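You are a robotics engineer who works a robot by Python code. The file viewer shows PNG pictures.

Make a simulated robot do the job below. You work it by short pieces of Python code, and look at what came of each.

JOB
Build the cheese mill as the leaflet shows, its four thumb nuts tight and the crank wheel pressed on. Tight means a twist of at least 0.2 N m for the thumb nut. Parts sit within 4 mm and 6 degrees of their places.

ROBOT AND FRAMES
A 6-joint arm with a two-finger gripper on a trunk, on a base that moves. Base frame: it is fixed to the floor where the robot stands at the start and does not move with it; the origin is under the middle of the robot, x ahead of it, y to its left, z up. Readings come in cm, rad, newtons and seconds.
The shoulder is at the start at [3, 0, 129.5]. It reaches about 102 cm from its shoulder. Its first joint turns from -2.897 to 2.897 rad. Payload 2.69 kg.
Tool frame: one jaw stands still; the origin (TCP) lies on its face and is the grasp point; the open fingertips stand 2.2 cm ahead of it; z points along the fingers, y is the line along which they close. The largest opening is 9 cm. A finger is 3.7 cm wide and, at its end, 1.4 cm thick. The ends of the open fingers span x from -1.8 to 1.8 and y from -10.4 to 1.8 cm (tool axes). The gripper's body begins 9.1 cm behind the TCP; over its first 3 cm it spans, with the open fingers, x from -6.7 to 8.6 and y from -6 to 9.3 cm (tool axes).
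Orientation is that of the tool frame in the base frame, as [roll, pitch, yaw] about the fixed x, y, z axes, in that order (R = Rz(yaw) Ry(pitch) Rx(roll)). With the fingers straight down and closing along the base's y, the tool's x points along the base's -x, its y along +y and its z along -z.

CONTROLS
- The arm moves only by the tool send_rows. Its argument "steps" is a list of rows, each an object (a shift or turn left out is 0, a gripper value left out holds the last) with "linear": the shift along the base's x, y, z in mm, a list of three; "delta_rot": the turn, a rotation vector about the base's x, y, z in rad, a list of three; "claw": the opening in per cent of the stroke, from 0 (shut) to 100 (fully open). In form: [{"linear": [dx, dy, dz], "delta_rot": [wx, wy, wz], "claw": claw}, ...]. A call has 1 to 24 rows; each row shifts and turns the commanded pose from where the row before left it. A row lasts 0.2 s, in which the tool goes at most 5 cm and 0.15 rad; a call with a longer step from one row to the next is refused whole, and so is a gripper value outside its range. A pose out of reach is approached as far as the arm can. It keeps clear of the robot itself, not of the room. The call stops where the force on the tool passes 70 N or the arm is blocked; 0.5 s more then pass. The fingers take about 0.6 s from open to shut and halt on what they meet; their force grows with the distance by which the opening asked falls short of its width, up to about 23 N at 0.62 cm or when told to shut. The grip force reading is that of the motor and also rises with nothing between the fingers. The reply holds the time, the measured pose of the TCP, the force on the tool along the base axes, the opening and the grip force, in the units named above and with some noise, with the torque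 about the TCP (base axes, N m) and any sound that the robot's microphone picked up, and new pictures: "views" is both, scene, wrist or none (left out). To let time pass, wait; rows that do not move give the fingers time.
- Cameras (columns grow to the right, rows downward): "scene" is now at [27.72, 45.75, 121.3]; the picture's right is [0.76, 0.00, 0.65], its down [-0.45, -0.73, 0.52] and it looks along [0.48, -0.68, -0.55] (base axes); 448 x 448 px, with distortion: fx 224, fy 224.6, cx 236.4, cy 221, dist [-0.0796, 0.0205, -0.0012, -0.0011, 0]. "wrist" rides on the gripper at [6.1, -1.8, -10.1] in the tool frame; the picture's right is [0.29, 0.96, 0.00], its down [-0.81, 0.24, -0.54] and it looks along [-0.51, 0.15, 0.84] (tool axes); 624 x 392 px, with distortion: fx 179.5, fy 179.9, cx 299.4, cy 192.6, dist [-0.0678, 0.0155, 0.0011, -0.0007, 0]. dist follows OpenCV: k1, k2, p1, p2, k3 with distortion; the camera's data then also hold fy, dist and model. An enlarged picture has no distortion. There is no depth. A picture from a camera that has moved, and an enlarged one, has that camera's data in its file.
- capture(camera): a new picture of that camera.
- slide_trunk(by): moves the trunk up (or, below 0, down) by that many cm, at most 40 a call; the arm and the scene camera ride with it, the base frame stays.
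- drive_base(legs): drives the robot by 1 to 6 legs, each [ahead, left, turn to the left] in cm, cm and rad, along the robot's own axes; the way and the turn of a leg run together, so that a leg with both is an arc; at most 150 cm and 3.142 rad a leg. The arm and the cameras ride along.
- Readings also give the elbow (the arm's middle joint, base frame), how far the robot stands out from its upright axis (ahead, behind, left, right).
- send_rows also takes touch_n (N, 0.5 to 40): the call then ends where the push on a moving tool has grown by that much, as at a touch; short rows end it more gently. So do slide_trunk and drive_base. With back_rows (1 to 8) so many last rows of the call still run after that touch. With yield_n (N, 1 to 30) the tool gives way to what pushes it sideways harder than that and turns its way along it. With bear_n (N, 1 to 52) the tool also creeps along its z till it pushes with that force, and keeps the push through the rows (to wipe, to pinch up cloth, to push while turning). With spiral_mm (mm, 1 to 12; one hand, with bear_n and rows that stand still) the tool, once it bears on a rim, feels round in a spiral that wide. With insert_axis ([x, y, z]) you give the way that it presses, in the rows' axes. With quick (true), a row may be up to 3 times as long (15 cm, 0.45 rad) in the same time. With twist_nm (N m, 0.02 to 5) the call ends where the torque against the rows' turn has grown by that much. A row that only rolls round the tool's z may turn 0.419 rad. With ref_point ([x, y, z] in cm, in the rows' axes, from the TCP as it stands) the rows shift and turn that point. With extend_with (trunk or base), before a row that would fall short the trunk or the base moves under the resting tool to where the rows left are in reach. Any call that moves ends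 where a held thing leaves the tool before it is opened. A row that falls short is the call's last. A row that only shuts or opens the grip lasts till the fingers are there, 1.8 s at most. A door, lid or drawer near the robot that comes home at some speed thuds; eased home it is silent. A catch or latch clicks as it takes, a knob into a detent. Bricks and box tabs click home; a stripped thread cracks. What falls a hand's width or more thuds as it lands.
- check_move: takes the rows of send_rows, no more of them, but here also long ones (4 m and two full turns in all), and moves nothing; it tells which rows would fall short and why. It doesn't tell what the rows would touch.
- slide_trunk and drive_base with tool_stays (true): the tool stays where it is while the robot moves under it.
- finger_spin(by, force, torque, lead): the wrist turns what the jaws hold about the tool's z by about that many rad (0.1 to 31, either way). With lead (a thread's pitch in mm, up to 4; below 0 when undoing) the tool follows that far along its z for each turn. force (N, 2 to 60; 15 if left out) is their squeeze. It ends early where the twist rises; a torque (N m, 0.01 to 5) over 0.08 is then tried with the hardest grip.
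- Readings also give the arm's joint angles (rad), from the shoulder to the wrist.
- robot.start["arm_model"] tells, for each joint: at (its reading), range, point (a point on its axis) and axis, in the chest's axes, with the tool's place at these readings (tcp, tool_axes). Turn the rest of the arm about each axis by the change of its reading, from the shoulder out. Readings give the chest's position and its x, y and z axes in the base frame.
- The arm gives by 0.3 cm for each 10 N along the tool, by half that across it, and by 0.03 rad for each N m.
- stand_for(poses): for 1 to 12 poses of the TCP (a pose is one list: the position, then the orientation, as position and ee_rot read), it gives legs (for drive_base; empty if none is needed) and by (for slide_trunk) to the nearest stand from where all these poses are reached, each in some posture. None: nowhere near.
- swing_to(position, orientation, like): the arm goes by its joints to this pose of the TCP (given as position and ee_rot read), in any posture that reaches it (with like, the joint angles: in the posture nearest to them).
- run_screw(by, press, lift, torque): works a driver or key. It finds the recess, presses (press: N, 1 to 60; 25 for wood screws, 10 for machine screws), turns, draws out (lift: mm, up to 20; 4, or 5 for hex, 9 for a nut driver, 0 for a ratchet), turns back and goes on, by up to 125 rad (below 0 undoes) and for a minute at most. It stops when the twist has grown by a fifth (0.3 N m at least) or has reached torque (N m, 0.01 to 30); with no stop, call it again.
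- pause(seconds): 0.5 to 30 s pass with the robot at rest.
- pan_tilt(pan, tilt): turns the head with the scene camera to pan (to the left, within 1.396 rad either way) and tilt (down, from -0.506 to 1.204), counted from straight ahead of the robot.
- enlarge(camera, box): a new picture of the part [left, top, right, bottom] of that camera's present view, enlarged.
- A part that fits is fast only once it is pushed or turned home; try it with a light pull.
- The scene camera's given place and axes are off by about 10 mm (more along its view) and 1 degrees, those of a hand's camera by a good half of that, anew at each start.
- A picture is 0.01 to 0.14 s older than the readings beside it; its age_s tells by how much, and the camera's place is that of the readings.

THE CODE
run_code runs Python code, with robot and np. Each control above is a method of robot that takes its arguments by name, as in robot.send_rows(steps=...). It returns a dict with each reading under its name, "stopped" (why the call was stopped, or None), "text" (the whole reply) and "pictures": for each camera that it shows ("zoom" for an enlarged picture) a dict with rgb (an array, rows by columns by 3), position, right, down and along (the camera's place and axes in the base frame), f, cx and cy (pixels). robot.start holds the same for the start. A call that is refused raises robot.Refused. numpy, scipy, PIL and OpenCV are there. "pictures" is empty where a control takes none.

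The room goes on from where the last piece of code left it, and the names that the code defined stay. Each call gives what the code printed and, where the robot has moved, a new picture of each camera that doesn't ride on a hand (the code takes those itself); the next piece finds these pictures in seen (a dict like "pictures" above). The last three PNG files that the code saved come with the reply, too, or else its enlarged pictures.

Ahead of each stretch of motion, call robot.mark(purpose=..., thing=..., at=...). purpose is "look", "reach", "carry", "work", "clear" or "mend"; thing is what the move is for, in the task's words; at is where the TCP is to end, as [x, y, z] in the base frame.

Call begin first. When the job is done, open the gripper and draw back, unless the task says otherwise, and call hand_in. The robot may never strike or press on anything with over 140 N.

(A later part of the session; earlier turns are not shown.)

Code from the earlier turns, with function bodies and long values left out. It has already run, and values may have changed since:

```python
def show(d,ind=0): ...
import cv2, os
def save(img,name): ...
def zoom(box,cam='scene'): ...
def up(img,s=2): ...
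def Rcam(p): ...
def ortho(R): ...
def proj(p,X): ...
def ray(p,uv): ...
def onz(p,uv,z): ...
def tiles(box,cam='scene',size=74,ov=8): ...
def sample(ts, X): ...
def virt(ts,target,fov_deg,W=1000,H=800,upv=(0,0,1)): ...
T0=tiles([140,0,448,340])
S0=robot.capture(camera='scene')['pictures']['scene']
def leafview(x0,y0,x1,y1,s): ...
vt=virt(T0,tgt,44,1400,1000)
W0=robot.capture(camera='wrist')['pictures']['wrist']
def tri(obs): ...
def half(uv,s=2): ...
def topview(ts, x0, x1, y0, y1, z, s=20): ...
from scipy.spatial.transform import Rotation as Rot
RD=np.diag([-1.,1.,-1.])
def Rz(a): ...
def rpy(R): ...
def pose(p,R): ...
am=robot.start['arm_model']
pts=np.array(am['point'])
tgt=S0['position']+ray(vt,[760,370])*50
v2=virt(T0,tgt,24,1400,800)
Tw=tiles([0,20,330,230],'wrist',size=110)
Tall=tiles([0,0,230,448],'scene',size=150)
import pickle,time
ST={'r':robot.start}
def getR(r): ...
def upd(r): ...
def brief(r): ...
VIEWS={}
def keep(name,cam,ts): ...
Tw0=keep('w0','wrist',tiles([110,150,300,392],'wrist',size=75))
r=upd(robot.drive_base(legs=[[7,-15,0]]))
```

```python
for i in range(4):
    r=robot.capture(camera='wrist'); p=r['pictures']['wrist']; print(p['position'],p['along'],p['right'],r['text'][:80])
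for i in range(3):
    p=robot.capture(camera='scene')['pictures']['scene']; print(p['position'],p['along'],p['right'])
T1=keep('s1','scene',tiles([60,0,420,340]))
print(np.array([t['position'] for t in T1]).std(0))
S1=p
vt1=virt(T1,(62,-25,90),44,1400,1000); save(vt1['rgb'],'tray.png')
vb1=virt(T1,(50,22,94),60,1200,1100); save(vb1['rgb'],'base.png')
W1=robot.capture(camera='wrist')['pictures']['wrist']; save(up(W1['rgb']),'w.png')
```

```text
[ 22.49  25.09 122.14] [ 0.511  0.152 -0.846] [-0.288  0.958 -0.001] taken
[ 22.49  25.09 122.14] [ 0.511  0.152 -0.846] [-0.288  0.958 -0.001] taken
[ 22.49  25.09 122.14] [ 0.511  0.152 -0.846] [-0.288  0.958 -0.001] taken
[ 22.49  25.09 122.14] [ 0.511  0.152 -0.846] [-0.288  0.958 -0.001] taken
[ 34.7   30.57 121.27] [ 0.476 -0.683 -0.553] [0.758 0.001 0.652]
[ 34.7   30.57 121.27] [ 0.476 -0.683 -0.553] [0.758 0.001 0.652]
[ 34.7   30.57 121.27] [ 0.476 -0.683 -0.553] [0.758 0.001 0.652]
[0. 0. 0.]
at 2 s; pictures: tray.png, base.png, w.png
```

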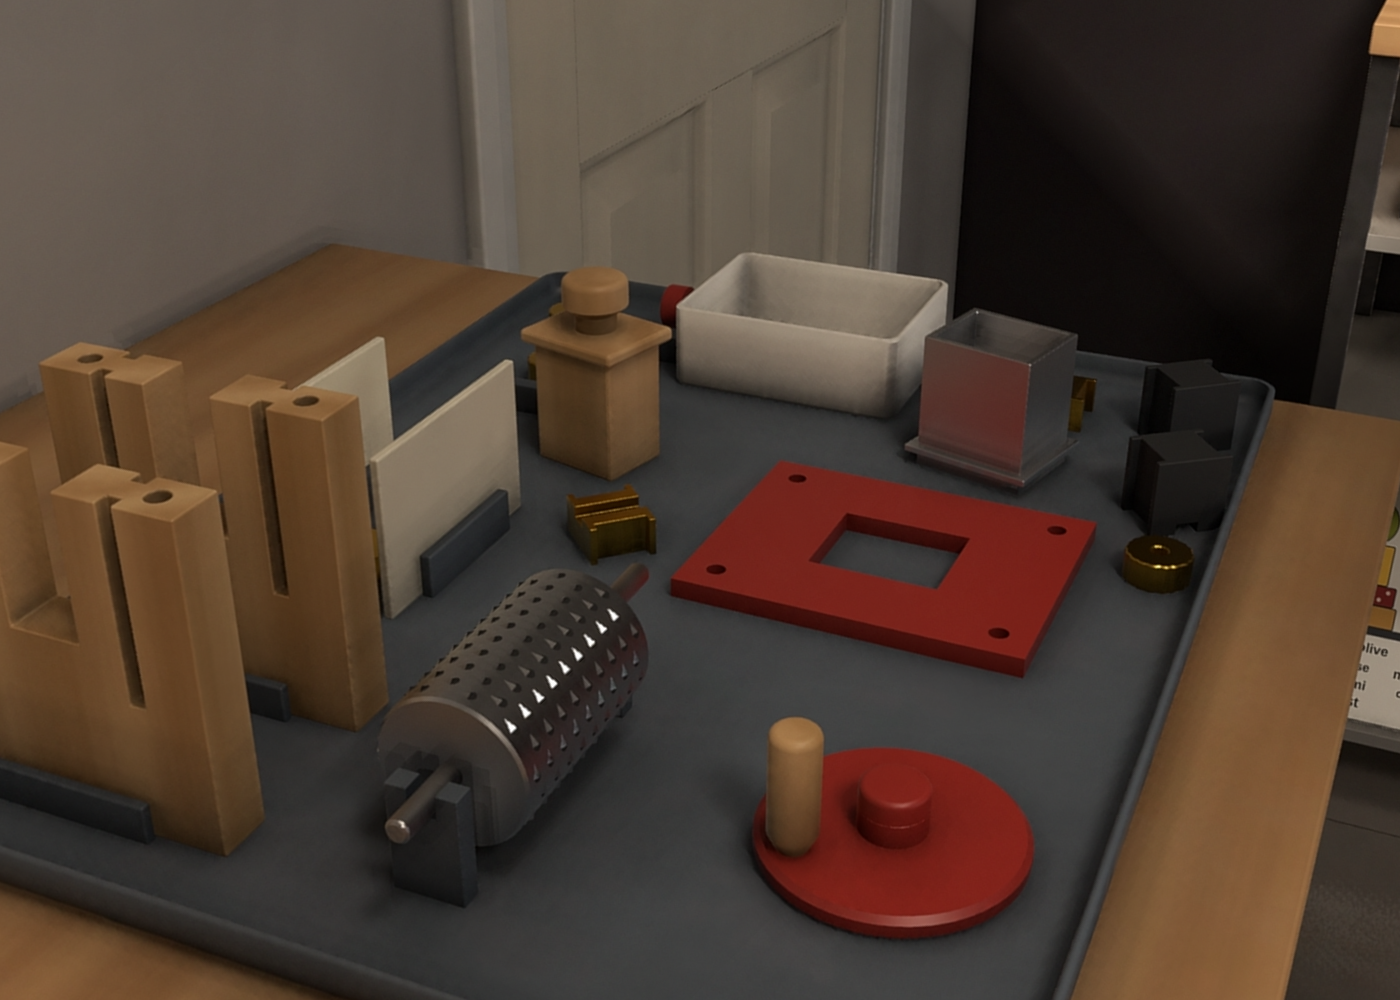

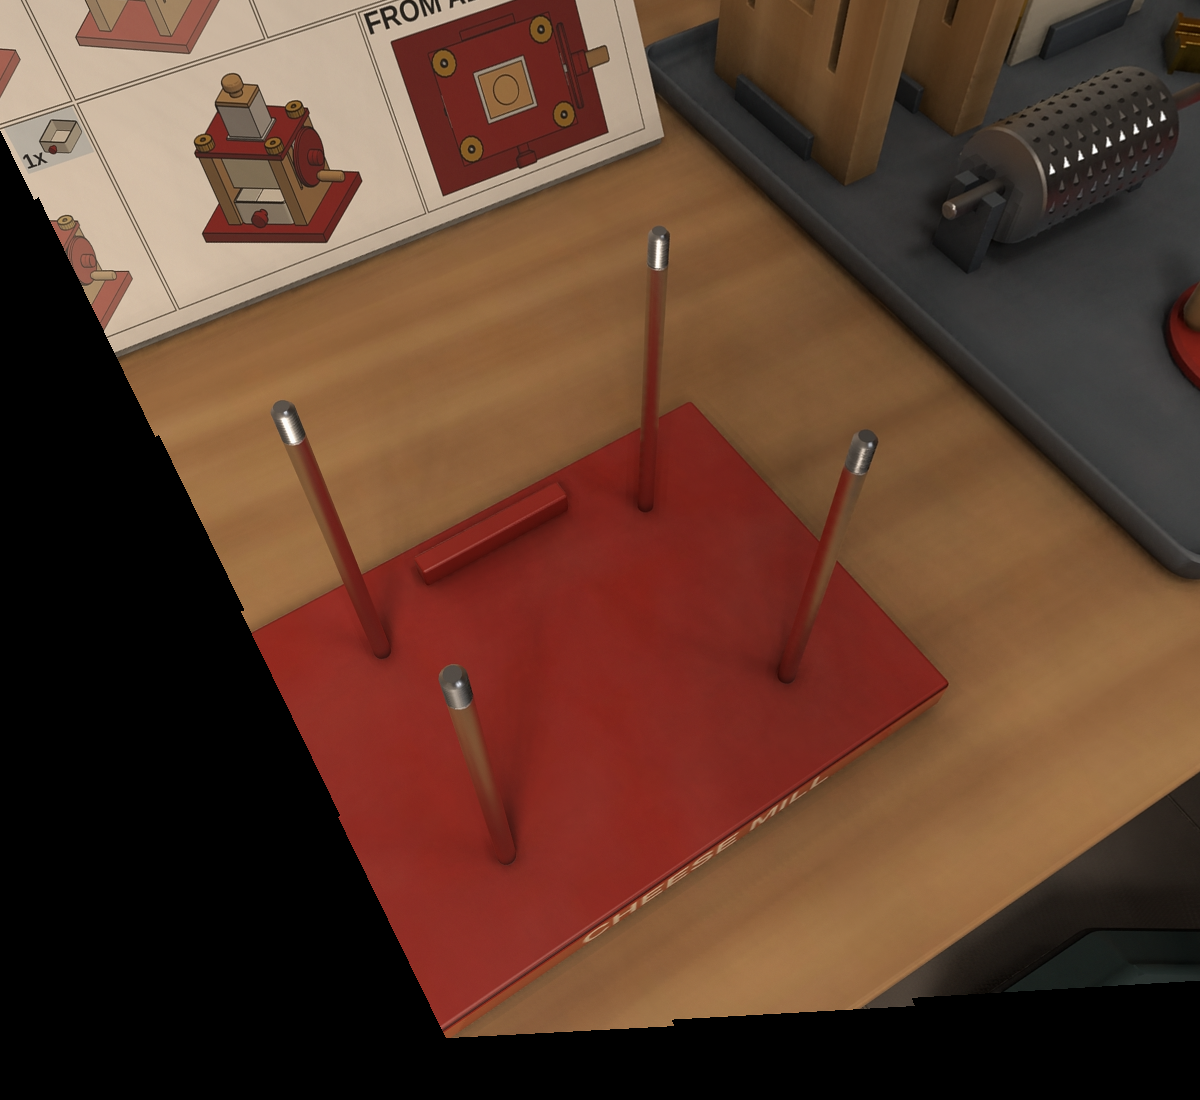

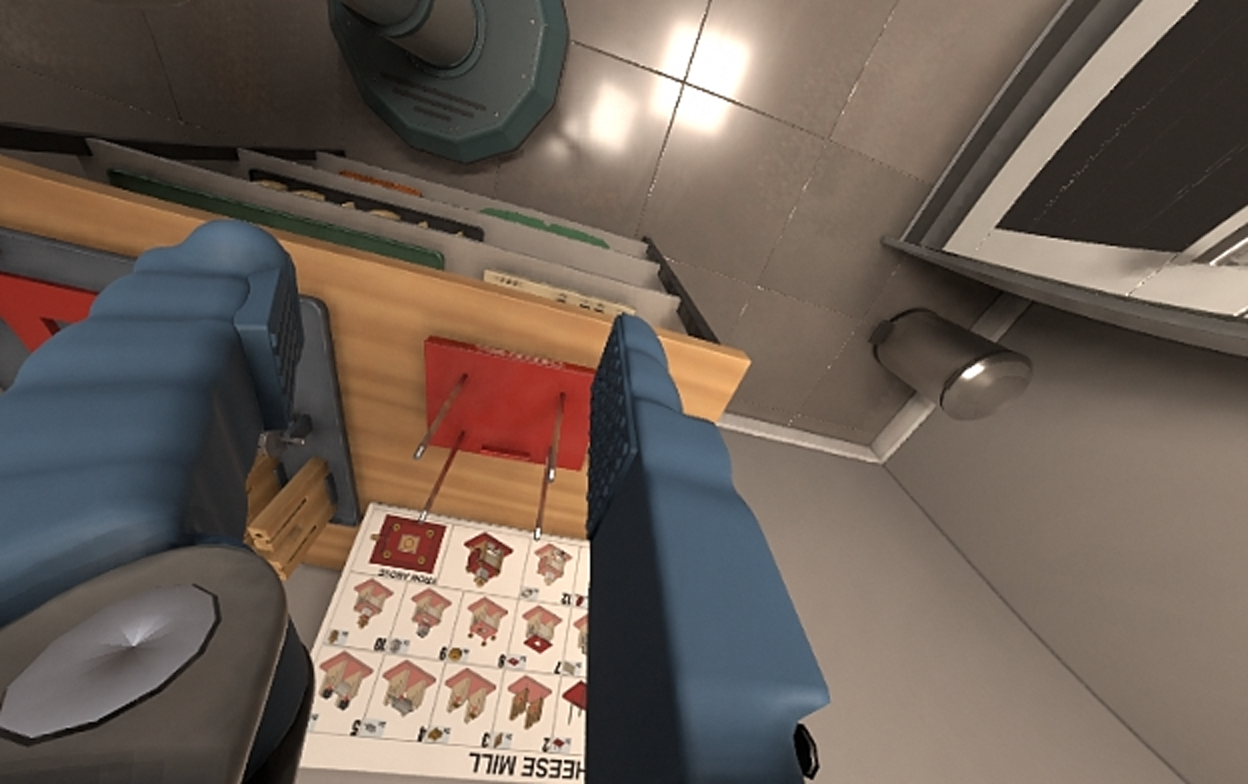

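```python
CAMP=np.array([6.1,-1.8,-10.1])
_w=robot.start['pictures']['wrist']
# nominal camera axes in tool frame (tool taken as straight down at the start, small tilt from reading)
R0=getR(robot.start); RTC=R0.T@ortho(Rcam(_w)); print(RTC.T)
def toolpose(p=None):
    if p is None: p=robot.capture(camera='wrist')['pictures']['wrist']
    R=ortho(Rcam(p))@RTC.T
    return p['position']-R@CAMP,R
CMD={'p':None,'R':None,'claw':100}
def rows_for(wps,p0,R0,vmax=4.0,wmax=0.13,claw=None,ease=True):
    # wps: list of (pos,R or None); flowing path through them
    P=[np.array(p0,float)]; Rs=[R0]
    for w in wps:
        P.append(np.array(w[0],float)); Rs.append(Rs[-1] if w[1] is None else w[1])
    cost=[max(np.linalg.norm(P[i+1]-P[i])/vmax,np.linalg.norm(Rot.from_matrix(Rs[i+1]@Rs[i].T).as_rotvec())/wmax,1e-6) for i in range(len(wps))]
    S=np.r_[0,np.cumsum(cost)]; tot=S[-1]
    if ease and tot>1.5:
        n=int(np.ceil(tot+1)); wgt=np.ones(n); wgt[0]=wgt[-1]=0.5
    else:
        n=max(1,int(np.ceil(tot-1e-6))); wgt=np.ones(n)
    ss=np.cumsum(wgt)/wgt.sum()*tot
    rows=[]; pp,RR=P[0],Rs[0]
    for k,s in enumerate(ss):
        i=min(np.searchsorted(S,s-1e-9)-1,len(cost)-1); i=max(i,0); a=(s-S[i])/cost[i]
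        p=P[i]+a*(P[i+1]-P[i]); R=Rot.from_rotvec(a*Rot.from_matrix(Rs[i+1]@Rs[i].T).as_rotvec()).as_matrix()@Rs[i]
        row={'linear':((p-pp)*10).tolist(),'delta_rot':Rot.from_matrix(R@RR.T).as_rotvec().tolist()}
        if claw is not None: row['claw']=float(claw)
        rows.append(row); pp,RR=p,R
    return rows
def send(rows,quiet=False,**kw):
    r=None
    for i in range(0,len(rows),24):
        r=upd(robot.send_rows(steps=rows[i:i+24],**kw))
        if r['stopped']: break
    if not quiet: brief(r)
    return r
def go(*wps,vmax=4.0,wmax=0.13,claw=None,ease=True,quiet=False,**kw):
    p0,R0_=toolpose()
    rows=rows_for(wps,p0,R0_,vmax,wmax,claw,ease)
    r=send(rows,quiet,**kw)
    p,R=toolpose()
    if not quiet: print('   tool',p,'rv',Rot.from_matrix(R@RD.T).as_rotvec())
    return r
print(toolpose())
keep('w1','wrist',tiles([100,130,300,392],'wrist',size=75))
robot.mark(purpose='reach',thing='first side wall',at=[73,-3,97])
r=go(((43,17,114),RD),claw=45)
keep('w2','wrist',tiles([0,0,624,392],'wrist',size=90))
W=robot.capture(camera='wrist')['pictures']['wrist']; save(up(W['rgb']),'w.png')
T2=keep('s2','scene',tiles([60,0,448,448],size=110))
v=virt(T2,(43,17,116),80,1000,1000); save(v['rgb'],'grip.png')
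```

```text
[[ 0.288  0.958 -0.   ]
 [-0.809  0.244 -0.534]
 [-0.512  0.154  0.845]]
(array([ 28.577,  26.871, 112.029]), array([[-1.   , -0.   , -0.001],
       [-0.   ,  1.   , -0.002],
       [ 0.001, -0.002, -1.   ]]))
t 4.1 p [42.72, 16.98, 114.12] rv [-0.003 -0.003  0.002] F [0.0, -0.5, 0.0] T [0.05, -0.01, 0.0] w 4.07 gf 0.1 stop None
   >> joints allow a turn about the tool's z of: [2.094, -3.665]
   tool [ 42.759  16.933 114.146] rv [ 0.002 -0.005  0.002]
at 4 s; pictures: scene, w.png, grip.png
```

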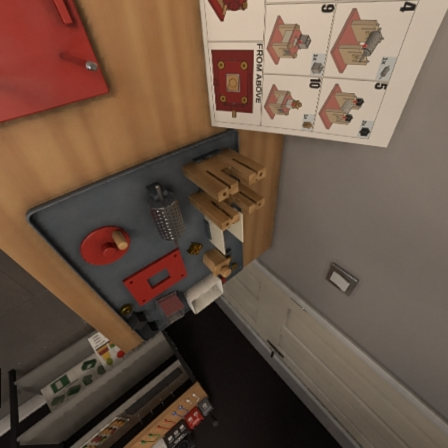

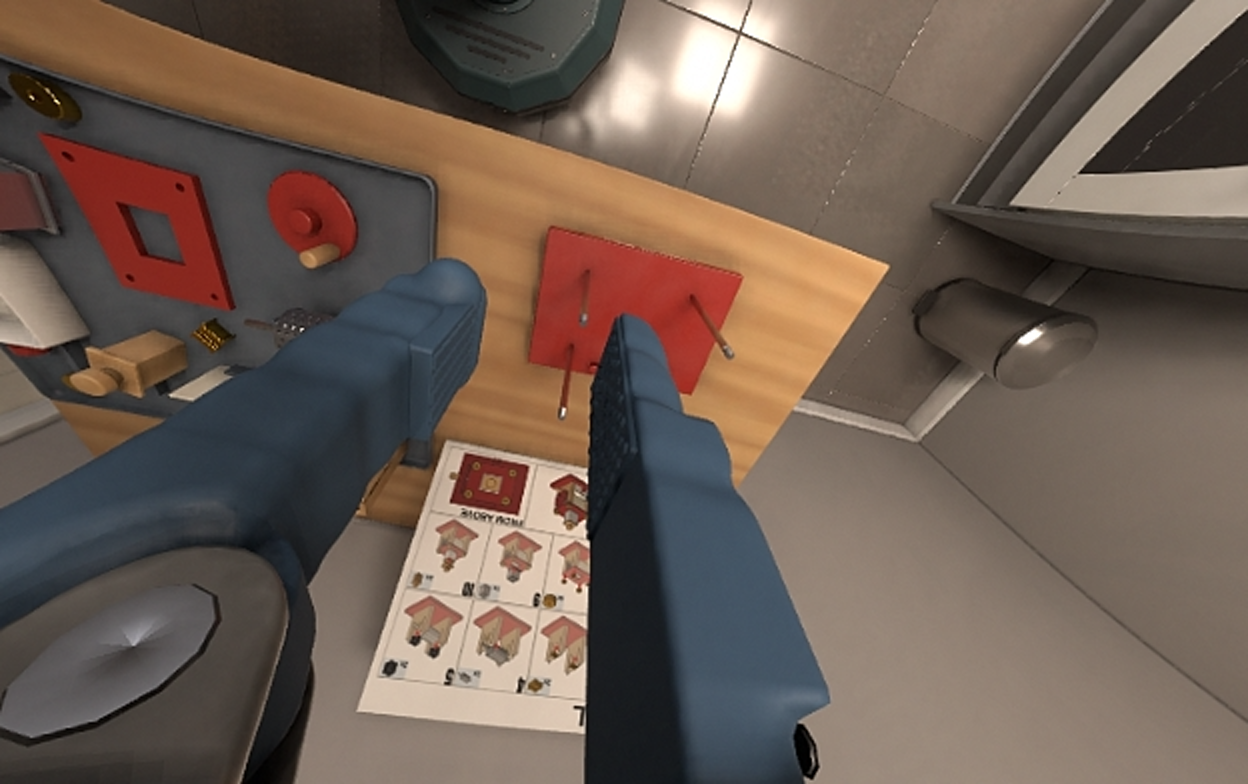

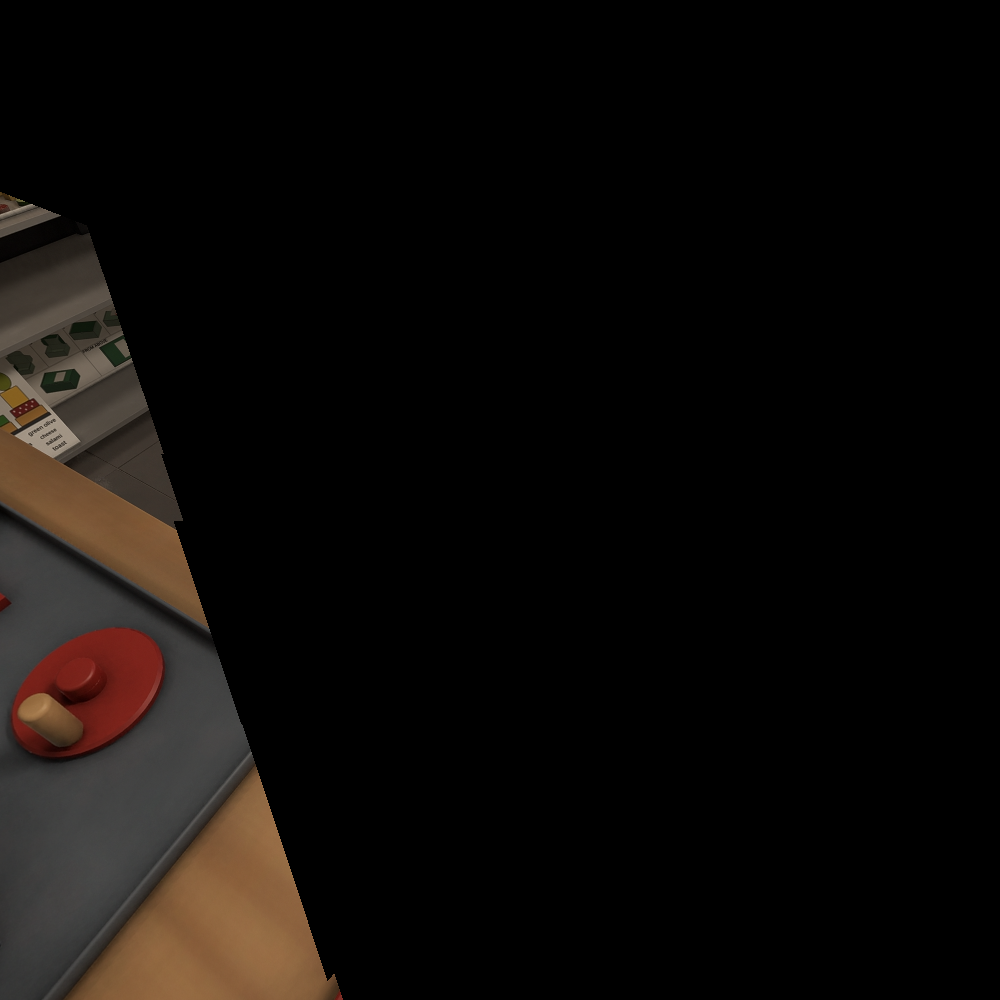

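```python
print(ST['r']['text'])
p=T2[0]; print(p['position'],p['along'],p['right'],p['down'])
print(S1['position'],S1['along'],S1['right'],S1['down'])
print(Rot.from_matrix(ortho(Rcam(p))@ortho(Rcam(S1)).T).as_rotvec())
v=virt(T2,(63,-26,88),62,1400,1100); save(v['rgb'],'tray.png')
Tw2=VIEWS['w2']['ts']
save(topview(Tw2,35,90,-58,40,87,15),'top.png')
```

```text
time: 4.1
position: [42.72, 16.98, 114.12]
ee_rot: [-3.139, 0.003, -3.14]
force: [0.0, -0.5, 0.0]
ft_torque: [0.05, -0.01, 0.0]
grip_width: 4.07
finger_force: 0.1
joint angles: [-0.777, 0.4, 0.0, 2.082, -0.005, 0.654, 0.78]
elbow: [23.92, -1.35, 165.28]
joints allow a turn about the tool's z of: [2.094, -3.665]
trunk travel left (down, up): [-36.4, 17.6]
robot x, y, heading: [7.04, -15.12, -0.003]
stands out: [44.8, 27.0, 43.0, 27.0]
chest position: [7.17, -14.82, 129.33]
chest axes: [[1.0, 0.0002, -0.002], [-0.0002, 1.0, -0.0016], [0.002, 0.0016, 1.0]]
head pan, tilt: [-0.712, 0.75]
[ 48.82  20.62 123.33] [ 0.48  -0.683 -0.551] [0.755 0.002 0.656] [-0.447 -0.731  0.516]
[ 34.7   30.57 121.27] [ 0.476 -0.683 -0.553] [0.758 0.001 0.652] [-0.445 -0.73   0.519]
[ 0.    -0.005  0.001]
at 4 s; pictures: tray.png, top.png
```

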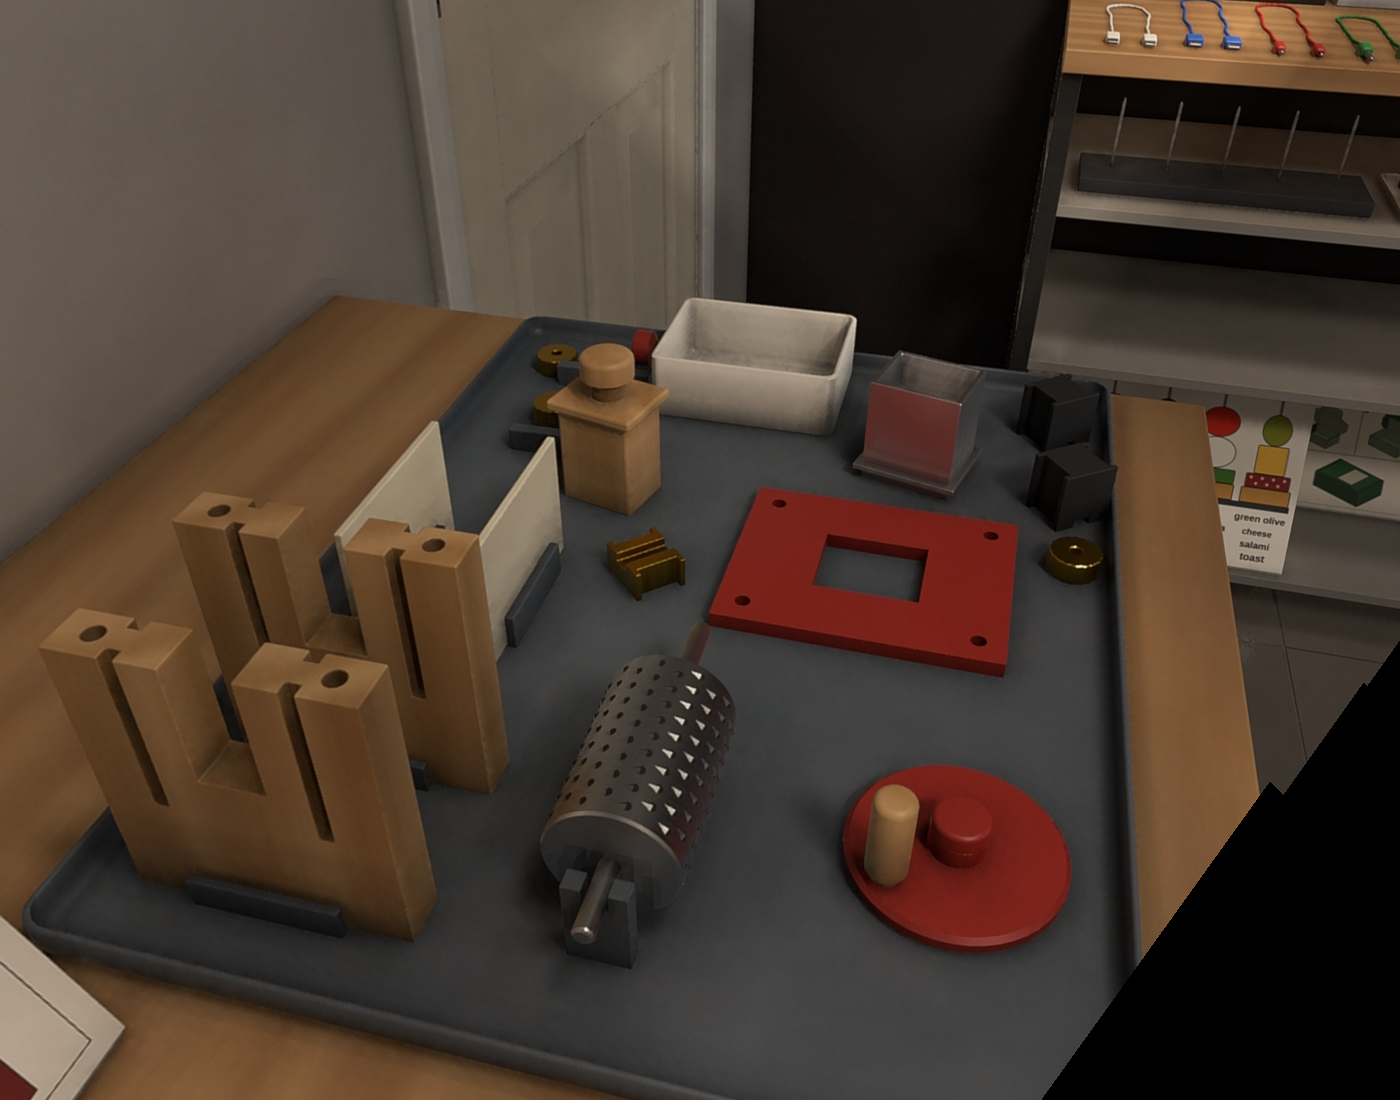

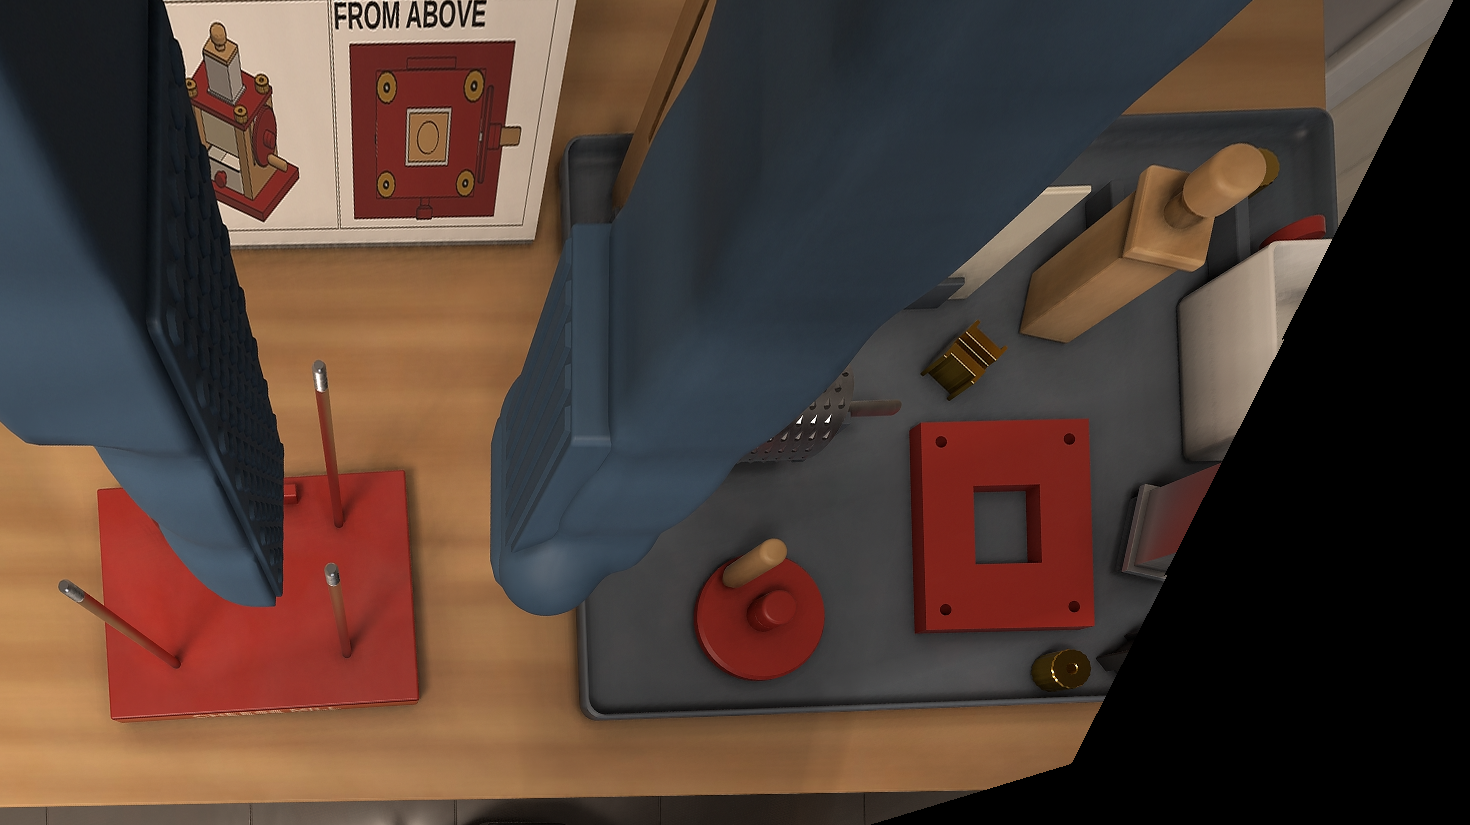

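```python
robot.mark(purpose='look',thing='fingers and side wall',at=[42.8,16.9,114.1])
r=upd(robot.pan_tilt(pan=-1.39,tilt=1.2)); print(r['text'])
p=r['pictures']['scene']; print(p['position'],p['along'],p['right'],p['down'])
print(toolpose())
```

```text
time: 5.4
position: [42.72, 16.98, 114.11]
ee_rot: [-3.139, 0.003, -3.14]
force: [-0.6, 0.4, 0.2]
ft_torque: [0.0, 0.01, -0.01]
grip_width: 4.07
finger_force: 0.0
joint angles: [-0.777, 0.4, 0.0, 2.084, -0.005, 0.654, 0.78]
elbow: [23.92, -1.35, 165.28]
trunk travel left (down, up): [-36.4, 17.6]
robot x, y, heading: [7.04, -15.12, -0.003]
stands out: [44.8, 27.0, 42.4, 27.0]
chest position: [7.18, -14.81, 129.33]
chest axes: [[1.0, 0.0002, -0.002], [-0.0003, 1.0, -0.0016], [0.002, 0.0016, 1.0]]
head pan, tilt: [-1.066, 0.984]
cut short: leg 1
[ 49.59  18.61 126.61] [ 0.486 -0.832 -0.265] [0.482 0.002 0.876] [-0.729 -0.554  0.402]
(array([ 42.766,  16.93 , 114.143]), array([[-1.   , -0.002,  0.005],
       [-0.002,  1.   ,  0.002],
       [-0.005,  0.002, -1.   ]]))
at 5 s; pictures: scene
```

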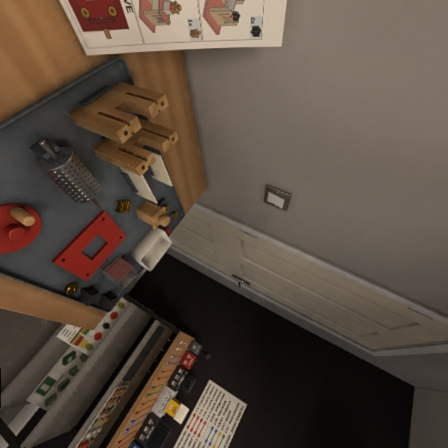

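```python
r=upd(robot.pan_tilt(pan=-0.35,tilt=0.62)); print(r['text'])
p=r['pictures']['scene']; print(p['position'],p['along'],p['right'],p['down'])
tp,tR=toolpose(); print(tp,(p['position']-tp))
save(up(p['rgb']),'s.png')
```

```text
time: 6.8
position: [42.72, 16.98, 114.11]
ee_rot: [-3.139, 0.003, -3.14]
force: [-0.3, 0.7, 0.0]
ft_torque: [0.01, 0.04, 0.0]
grip_width: 4.07
finger_force: 0.0
joint angles: [-0.777, 0.4, 0.0, 2.084, -0.005, 0.654, 0.78]
elbow: [23.92, -1.35, 165.28]
trunk travel left (down, up): [-36.4, 17.6]
robot x, y, heading: [7.04, -15.12, -0.003]
stands out: [43.0, 27.0, 43.3, 27.0]
chest position: [7.18, -14.81, 129.33]
chest axes: [[1.0, 0.0002, -0.002], [-0.0002, 1.0, -0.0016], [0.002, 0.0016, 1.0]]
head pan, tilt: [-0.351, 0.621]
[ 46.13  21.88 121.03] [ 0.283 -0.583 -0.762] [0.938 0.002 0.347] [-0.201 -0.813  0.547]
[ 42.766  16.929 114.143] [3.364 4.951 6.887]
at 7 s; pictures: scene, s.png
```

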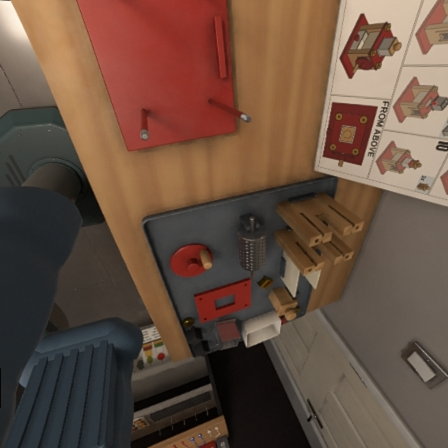

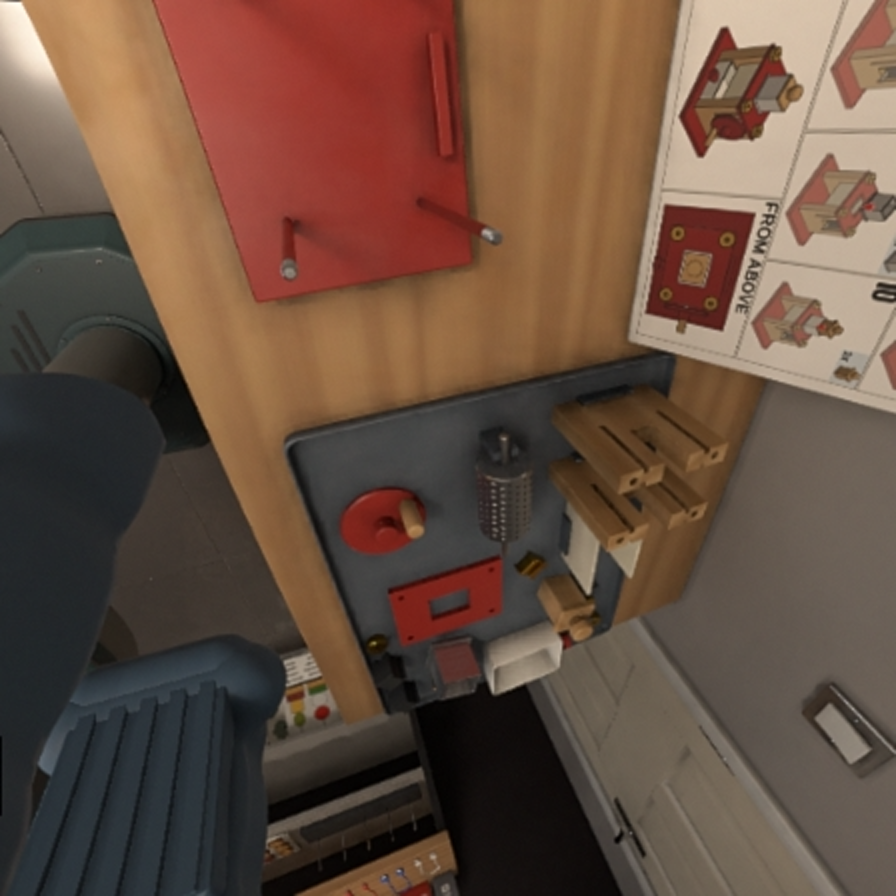

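```python
def snap(name,ssize=100,wsize=90,sbox=[0,0,448,448],wbox=[0,0,624,392]):
    a=keep('s'+name,'scene',tiles(sbox,size=ssize)); b=keep('w'+name,'wrist',tiles(wbox,'wrist',size=wsize)); return a,b
def both():
    s=robot.capture(camera='scene')['pictures']['scene']; w=robot.capture(camera='wrist')['pictures']['wrist']
    im=np.zeros((448,448+624,3),np.uint8); im[:,:448]=s['rgb']; im[:392,448:]=w['rgb']
    save(up(im,1.5),'both.png')
T3=keep('s3','scene',tiles([0,0,448,448],size=90))
robot.mark(purpose='reach',thing='first side wall',at=[73,-3,97])
r=go(((59,1,112),RD))
Ts,Tw=snap('4')
both()
save(topview(Ts,38,90,-58,10,87,20),'top.png')
```

```text
t 8.7 p [58.8, 1.01, 112.0] rv [0.001 0.005 0.003] F [0.7, 0.4, -0.6] T [-0.03, 0.01, 0.01] w 4.07 gf 0.1 stop None
   >> joints allow a turn about the tool's z of: [2.618, -3.316]
   tool [ 58.913   0.861 111.873] rv [0.003 0.002 0.004]
at 9 s; pictures: scene, both.png, top.png
```

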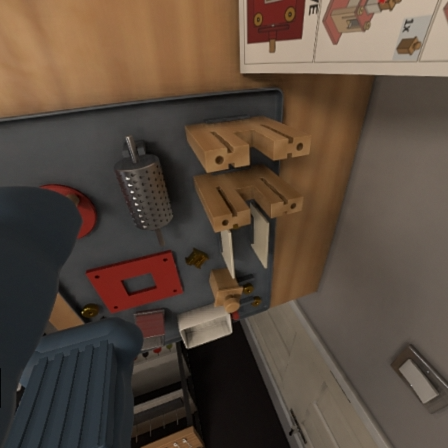

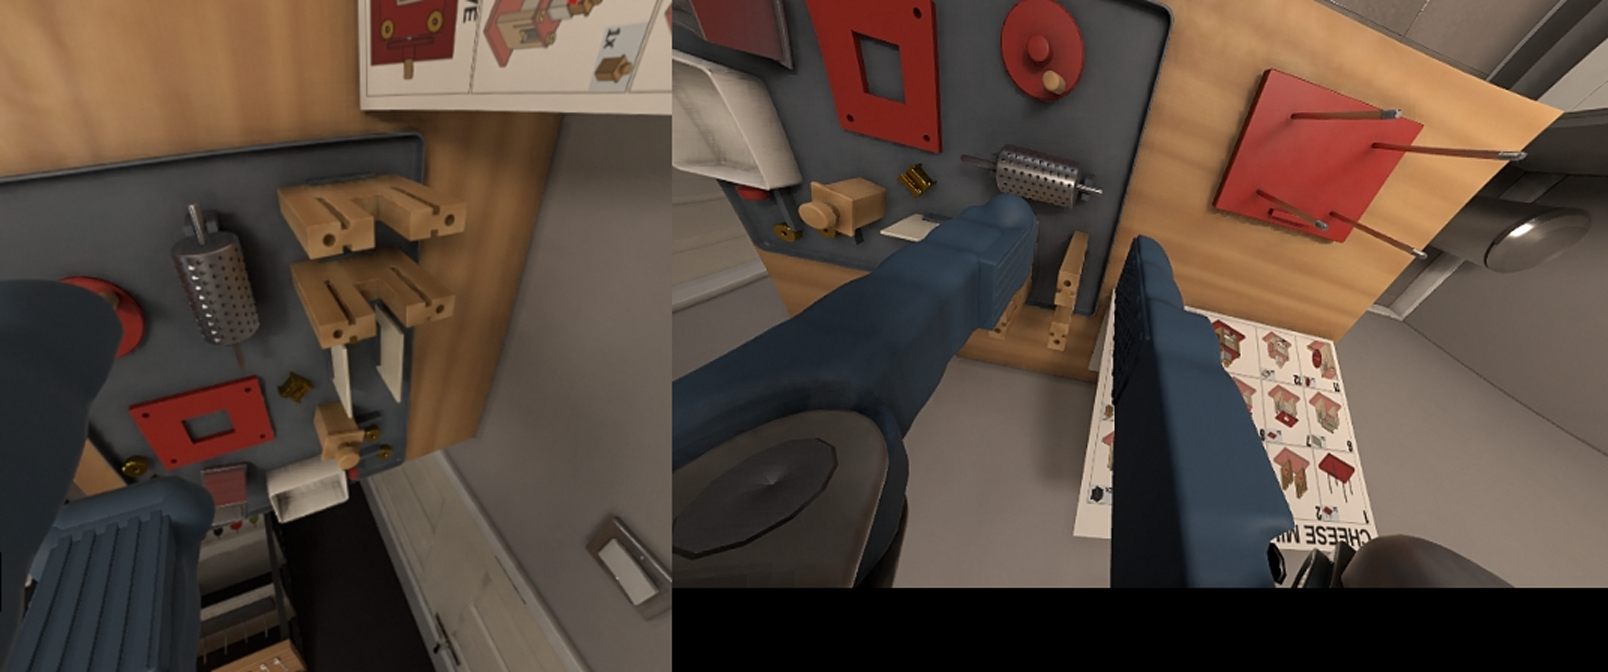

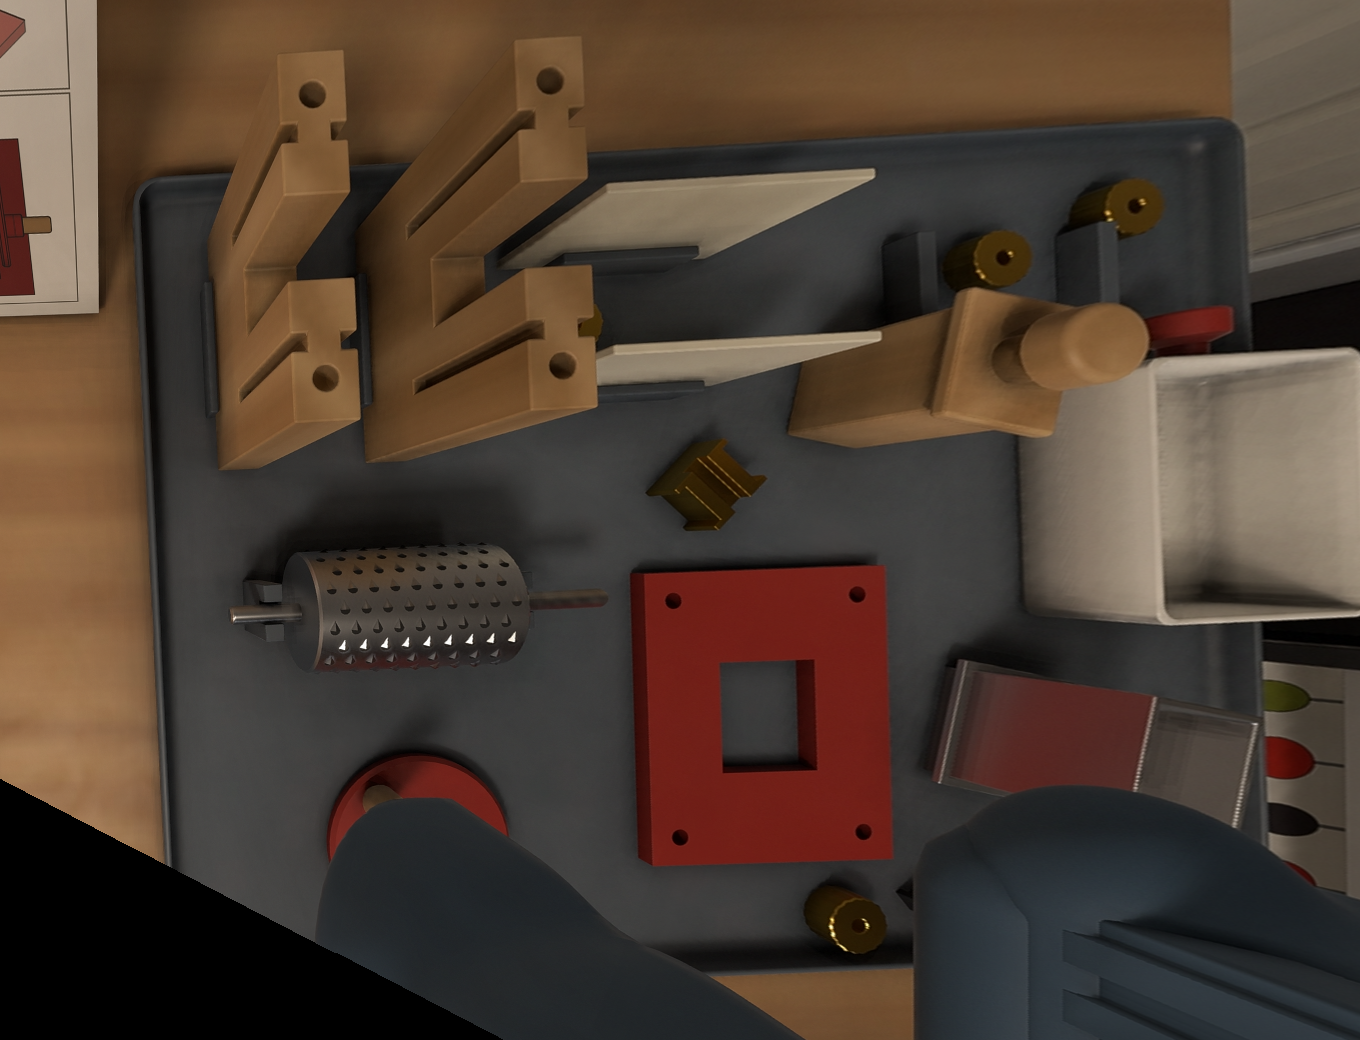

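```python
from scipy.optimize import least_squares
TRc,_=tri([(S0,(388,214)),(W,half((358,711)))]); BRc,_=tri([(S0,(281,195)),(W,half((446,441)))]); BLc,_=tri([(S0,(301,12)),(W0,half((534,555)))])
print(TRc,BRc,BLc)
eu=BLc-BRc; eu[2]=0; eu/=np.linalg.norm(eu); ev=TRc-BRc; ev-=eu*(ev@eu); Lh=np.linalg.norm(ev); ev/=Lh; print(eu,ev,Lh)
def planeimg(ts,o,a,b,na,nb,s):
    U,V=np.meshgrid(np.arange(int(na*s))/s,np.arange(int(nb*s))/s)
    return sample(ts,o+U[...,None]*a+V[...,None]*b)
PL={'leaf':(BRc+eu*42+ev*(Lh+1),-eu,-ev,44,Lh+2,28),'tab':(np.array([88,46,88.]),np.array([0,-1.,0]),np.array([-1.,0,0]),100,54,18)}
sift=cv2.SIFT_create(nfeatures=6000,contrastThreshold=0.015)
FE={}
def feats(name):
    ts=VIEWS[name]['ts']
    for k,(o,a,b,na,nb,s) in PL.items():
        im=planeimg(ts,o,a,b,na,nb,s); g=cv2.cvtColor(im,cv2.COLOR_RGB2GRAY)
        blue=(im[...,2].astype(int)-im[...,0]>14)
        m=((g>3)&~blue).astype(np.uint8); m=cv2.erode(m,np.ones((15,15),np.uint8))
        kp,de=sift.detectAndCompute(g,m)
        if de is None: continue
        uv=np.array([q.pt for q in kp])-0.25
        X=o+uv[:,:1]/s*a+uv[:,1:]/s*b
        FE[name,k]=dict(X=X,de=de,size=np.array([q.size for q in kp])/s)
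t=time.time()
for n in VIEWS: feats(n)
print(time.time()-t,{k:len(v['X']) for k,v in FE.items()})
save(np.vstack([planeimg(VIEWS[n]['ts'],*PL['leaf'][:5],14) for n in ['s0','w0','w4']]),'lf.png')
```

```text
[ 90.695   4.783 113.522] [73.877  4.7   87.996] [83.076 47.284 80.027]
[0.211 0.977 0.   ] [ 0.529 -0.114  0.841] 30.352348025213654
47.13698935508728 {('s0', 'leaf'): 5081, ('s0', 'tab'): 1703, ('w0', 'leaf'): 3873, ('w0', 'tab'): 1956, ('s1', 'leaf'): 2326, ('s1', 'tab'): 1979, ('w1', 'leaf'): 4209, ('w1', 'tab'): 1746, ('w2', 'leaf'): 2948, ('w2', 'tab'): 1068, ('s2', 'leaf'): 1546, ('s2', 'tab'): 2067, ('s3', 'leaf'): 784, ('s3', 'tab'): 1907, ('s4', 'leaf'): 197, ('s4', 'tab'): 1317, ('w4', 'leaf'): 1724, ('w4', 'tab'): 964}
at 9 s; pictures: lf.png
```

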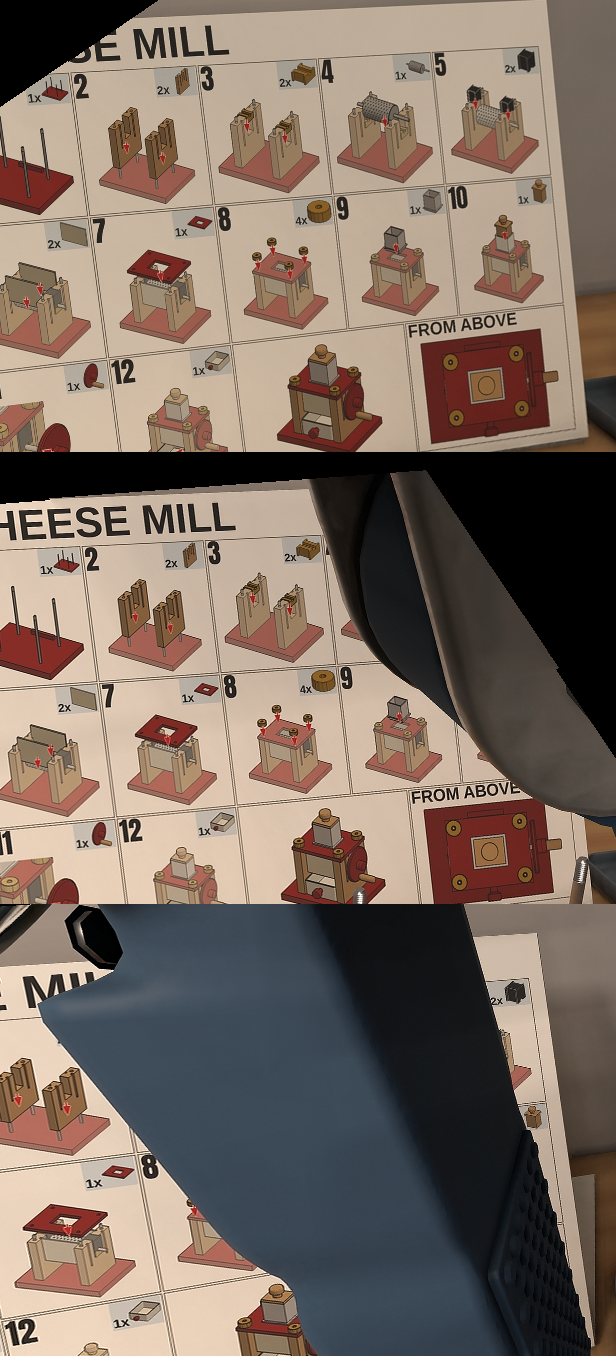

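```python
print(os.cpu_count())
def sample(ts,X):
    H,Wd=X.shape[:2]
    acc=np.zeros((H,Wd,3),np.float32); wt=np.zeros((H,Wd),np.float32)
    st=12; Xc=X[::st,::st]
    for p in ts:
        h,w=p['rgb'].shape[:2]
        uv=proj(p,Xc); fr=((Xc-p['position'])@p['along'])>0.5
        ok=fr&(uv[...,0]>-15)&(uv[...,0]<w+15)&(uv[...,1]>-15)&(uv[...,1]<h+15)
        if not ok.any(): continue
        ii,jj=np.nonzero(ok); sl=(slice(max(0,(ii.min()-1)*st),(ii.max()+2)*st),slice(max(0,(jj.min()-1)*st),(jj.max()+2)*st))
        Xs=X[sl]; uv=proj(p,Xs).astype(np.float32)
        front=((Xs-p['position'])@p['along'])>0.5
        m=np.clip(np.minimum(np.minimum(uv[...,0],w-1-uv[...,0]),np.minimum(uv[...,1],h-1-uv[...,1])),0,30)*front
        im=cv2.remap(p['rgb'],uv[...,0],uv[...,1],cv2.INTER_CUBIC)
        acc[sl]+=im*m[...,None]; wt[sl]+=m
    return (acc/np.maximum(wt,1e-6)[...,None]).clip(0,255).astype(np.uint8)
eu=np.array([-0.01,1,0]); ev=TRc-BRc; ev-=eu*(ev@eu); ev/=np.linalg.norm(ev)
PL['leaf']=(BRc+eu*40+ev*(Lh+1),-eu,-ev,42,Lh+2,28)
t=time.time()
for n in VIEWS: feats(n)
print(time.time()-t)
bf=cv2.BFMatcher()
def matchall(names,old=None):
    M=dict(old or {})
    for i,a in enumerate(names):
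        for b in names[i+1:]:
            for k in PL:
                if (a,b,k) in M or (a,k) not in FE or (b,k) not in FE: continue
                A,B=FE[a,k],FE[b,k]
                D=np.linalg.norm(A['X'][:,None].astype(np.float32)-B['X'][None].astype(np.float32),axis=-1)
                mask=((D<2.5)).astype(np.uint8)
                mm=bf.knnMatch(A['de'],B['de'],k=2,mask=mask)
                g=[(m[0].queryIdx,m[0].trainIdx) for m in mm if len(m)==2 and m[0].distance<0.65*m[1].distance and m[0].distance<220 and A['size'][m[0].queryIdx]<0.8]
                M[a,b,k]=np.array(g,int).reshape(-1,2)
    return M
MT=matchall(list(VIEWS)); print(time.time()-t)
print({k:len(v) for k,v in MT.items() if len(v)>8})
```

```text
2
11.625937461853027
20.92453145980835
{('s0', 'w0', 'leaf'): 916, ('s0', 'w0', 'tab'): 245, ('s0', 's1', 'leaf'): 1136, ('s0', 's1', 'tab'): 104, ('s0', 'w1', 'leaf'): 1212, ('s0', 'w1', 'tab'): 117, ('s0', 'w2', 'leaf'): 727, ('s0', 'w2', 'tab'): 19, ('s0', 's2', 'leaf'): 611, ('s0', 's2', 'tab'): 15, ('s0', 's3', 'leaf'): 377, ('s0', 's3', 'tab'): 33, ('s0', 's4', 'leaf'): 83, ('s0', 'w4', 'leaf'): 437, ('s0', 'w4', 'tab'): 9, ('w0', 's1', 'leaf'): 398, ('w0', 's1', 'tab'): 108, ('w0', 'w1', 'leaf'): 1297, ('w0', 'w1', 'tab'): 335, ('w0', 'w2', 'leaf'): 418, ('w0', 'w2', 'tab'): 34, ('w0', 's2', 'leaf'): 144, ('w0', 's2', 'tab'): 12, ('w0', 's3', 'leaf'): 185, ('w0', 's3', 'tab'): 21, ('w0', 's4', 'leaf'): 24, ('w0', 'w4', 'leaf'): 813, ('w0', 'w4', 'tab'): 20, ('s1', 'w1', 'leaf'): 738, ('s1', 'w1', 'tab'): 209, ('s1', 'w2', 'leaf'): 598, ('s1', 'w2', 'tab'): 83, ('s1', 's2', 'leaf'): 759, ('s1', 's2', 'tab'): 115, ('s1', 's3', 'leaf'): 406, ('s1', 's3', 'tab'): 230, ('s1', 's4', 'leaf'): 89, ('s1', 's4', 'tab'): 49, ('s1', 'w4', 'leaf'): 98, ('s1',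 'w4', 'tab'): 25, ('w1', 'w2', 'leaf'): 762, ('w1', 'w2', 'tab'): 62, ('w1', 's2', 'leaf'): 447, ('w1', 's2', 'tab'): 21, ('w1', 's3', 'leaf'): 306, ('w1', 's3', 'tab'): 57, ('w1', 's4', 'leaf'): 63, ('w1', 'w4', 'leaf'): 609, ('w1', 'w4', 'tab'): 21, ('w2', 's2', 'leaf'): 502, ('w2', 's2', 'tab'): 71, ('w2', 's3', 'leaf'): 282, ('w2', 's3', 'tab'): 95, ('w2', 's4', 'leaf'): 83, ('w2', 's4', 'tab'): 9, ('w2', 'w4', 'leaf'): 112, ('w2', 'w4', 'tab'): 17, ('s2', 's3', 'leaf'): 337, ('s2', 's3', 'tab'): 277, ('s2', 's4', 'leaf'): 97, ('s2', 's4', 'tab'): 136, ('s2', 'w4', 'leaf'): 11, ('s2', 'w4', 'tab'): 31, ('s3', 's4', 'leaf'): 98, ('s3', 's4', 'tab'): 92, ('s3', 'w4', 'leaf'): 36, ('s3', 'w4', 'tab'): 28, ('s4', 'w4', 'tab'): 18}
at 9 s; pictures: none, as the robot has not moved
```

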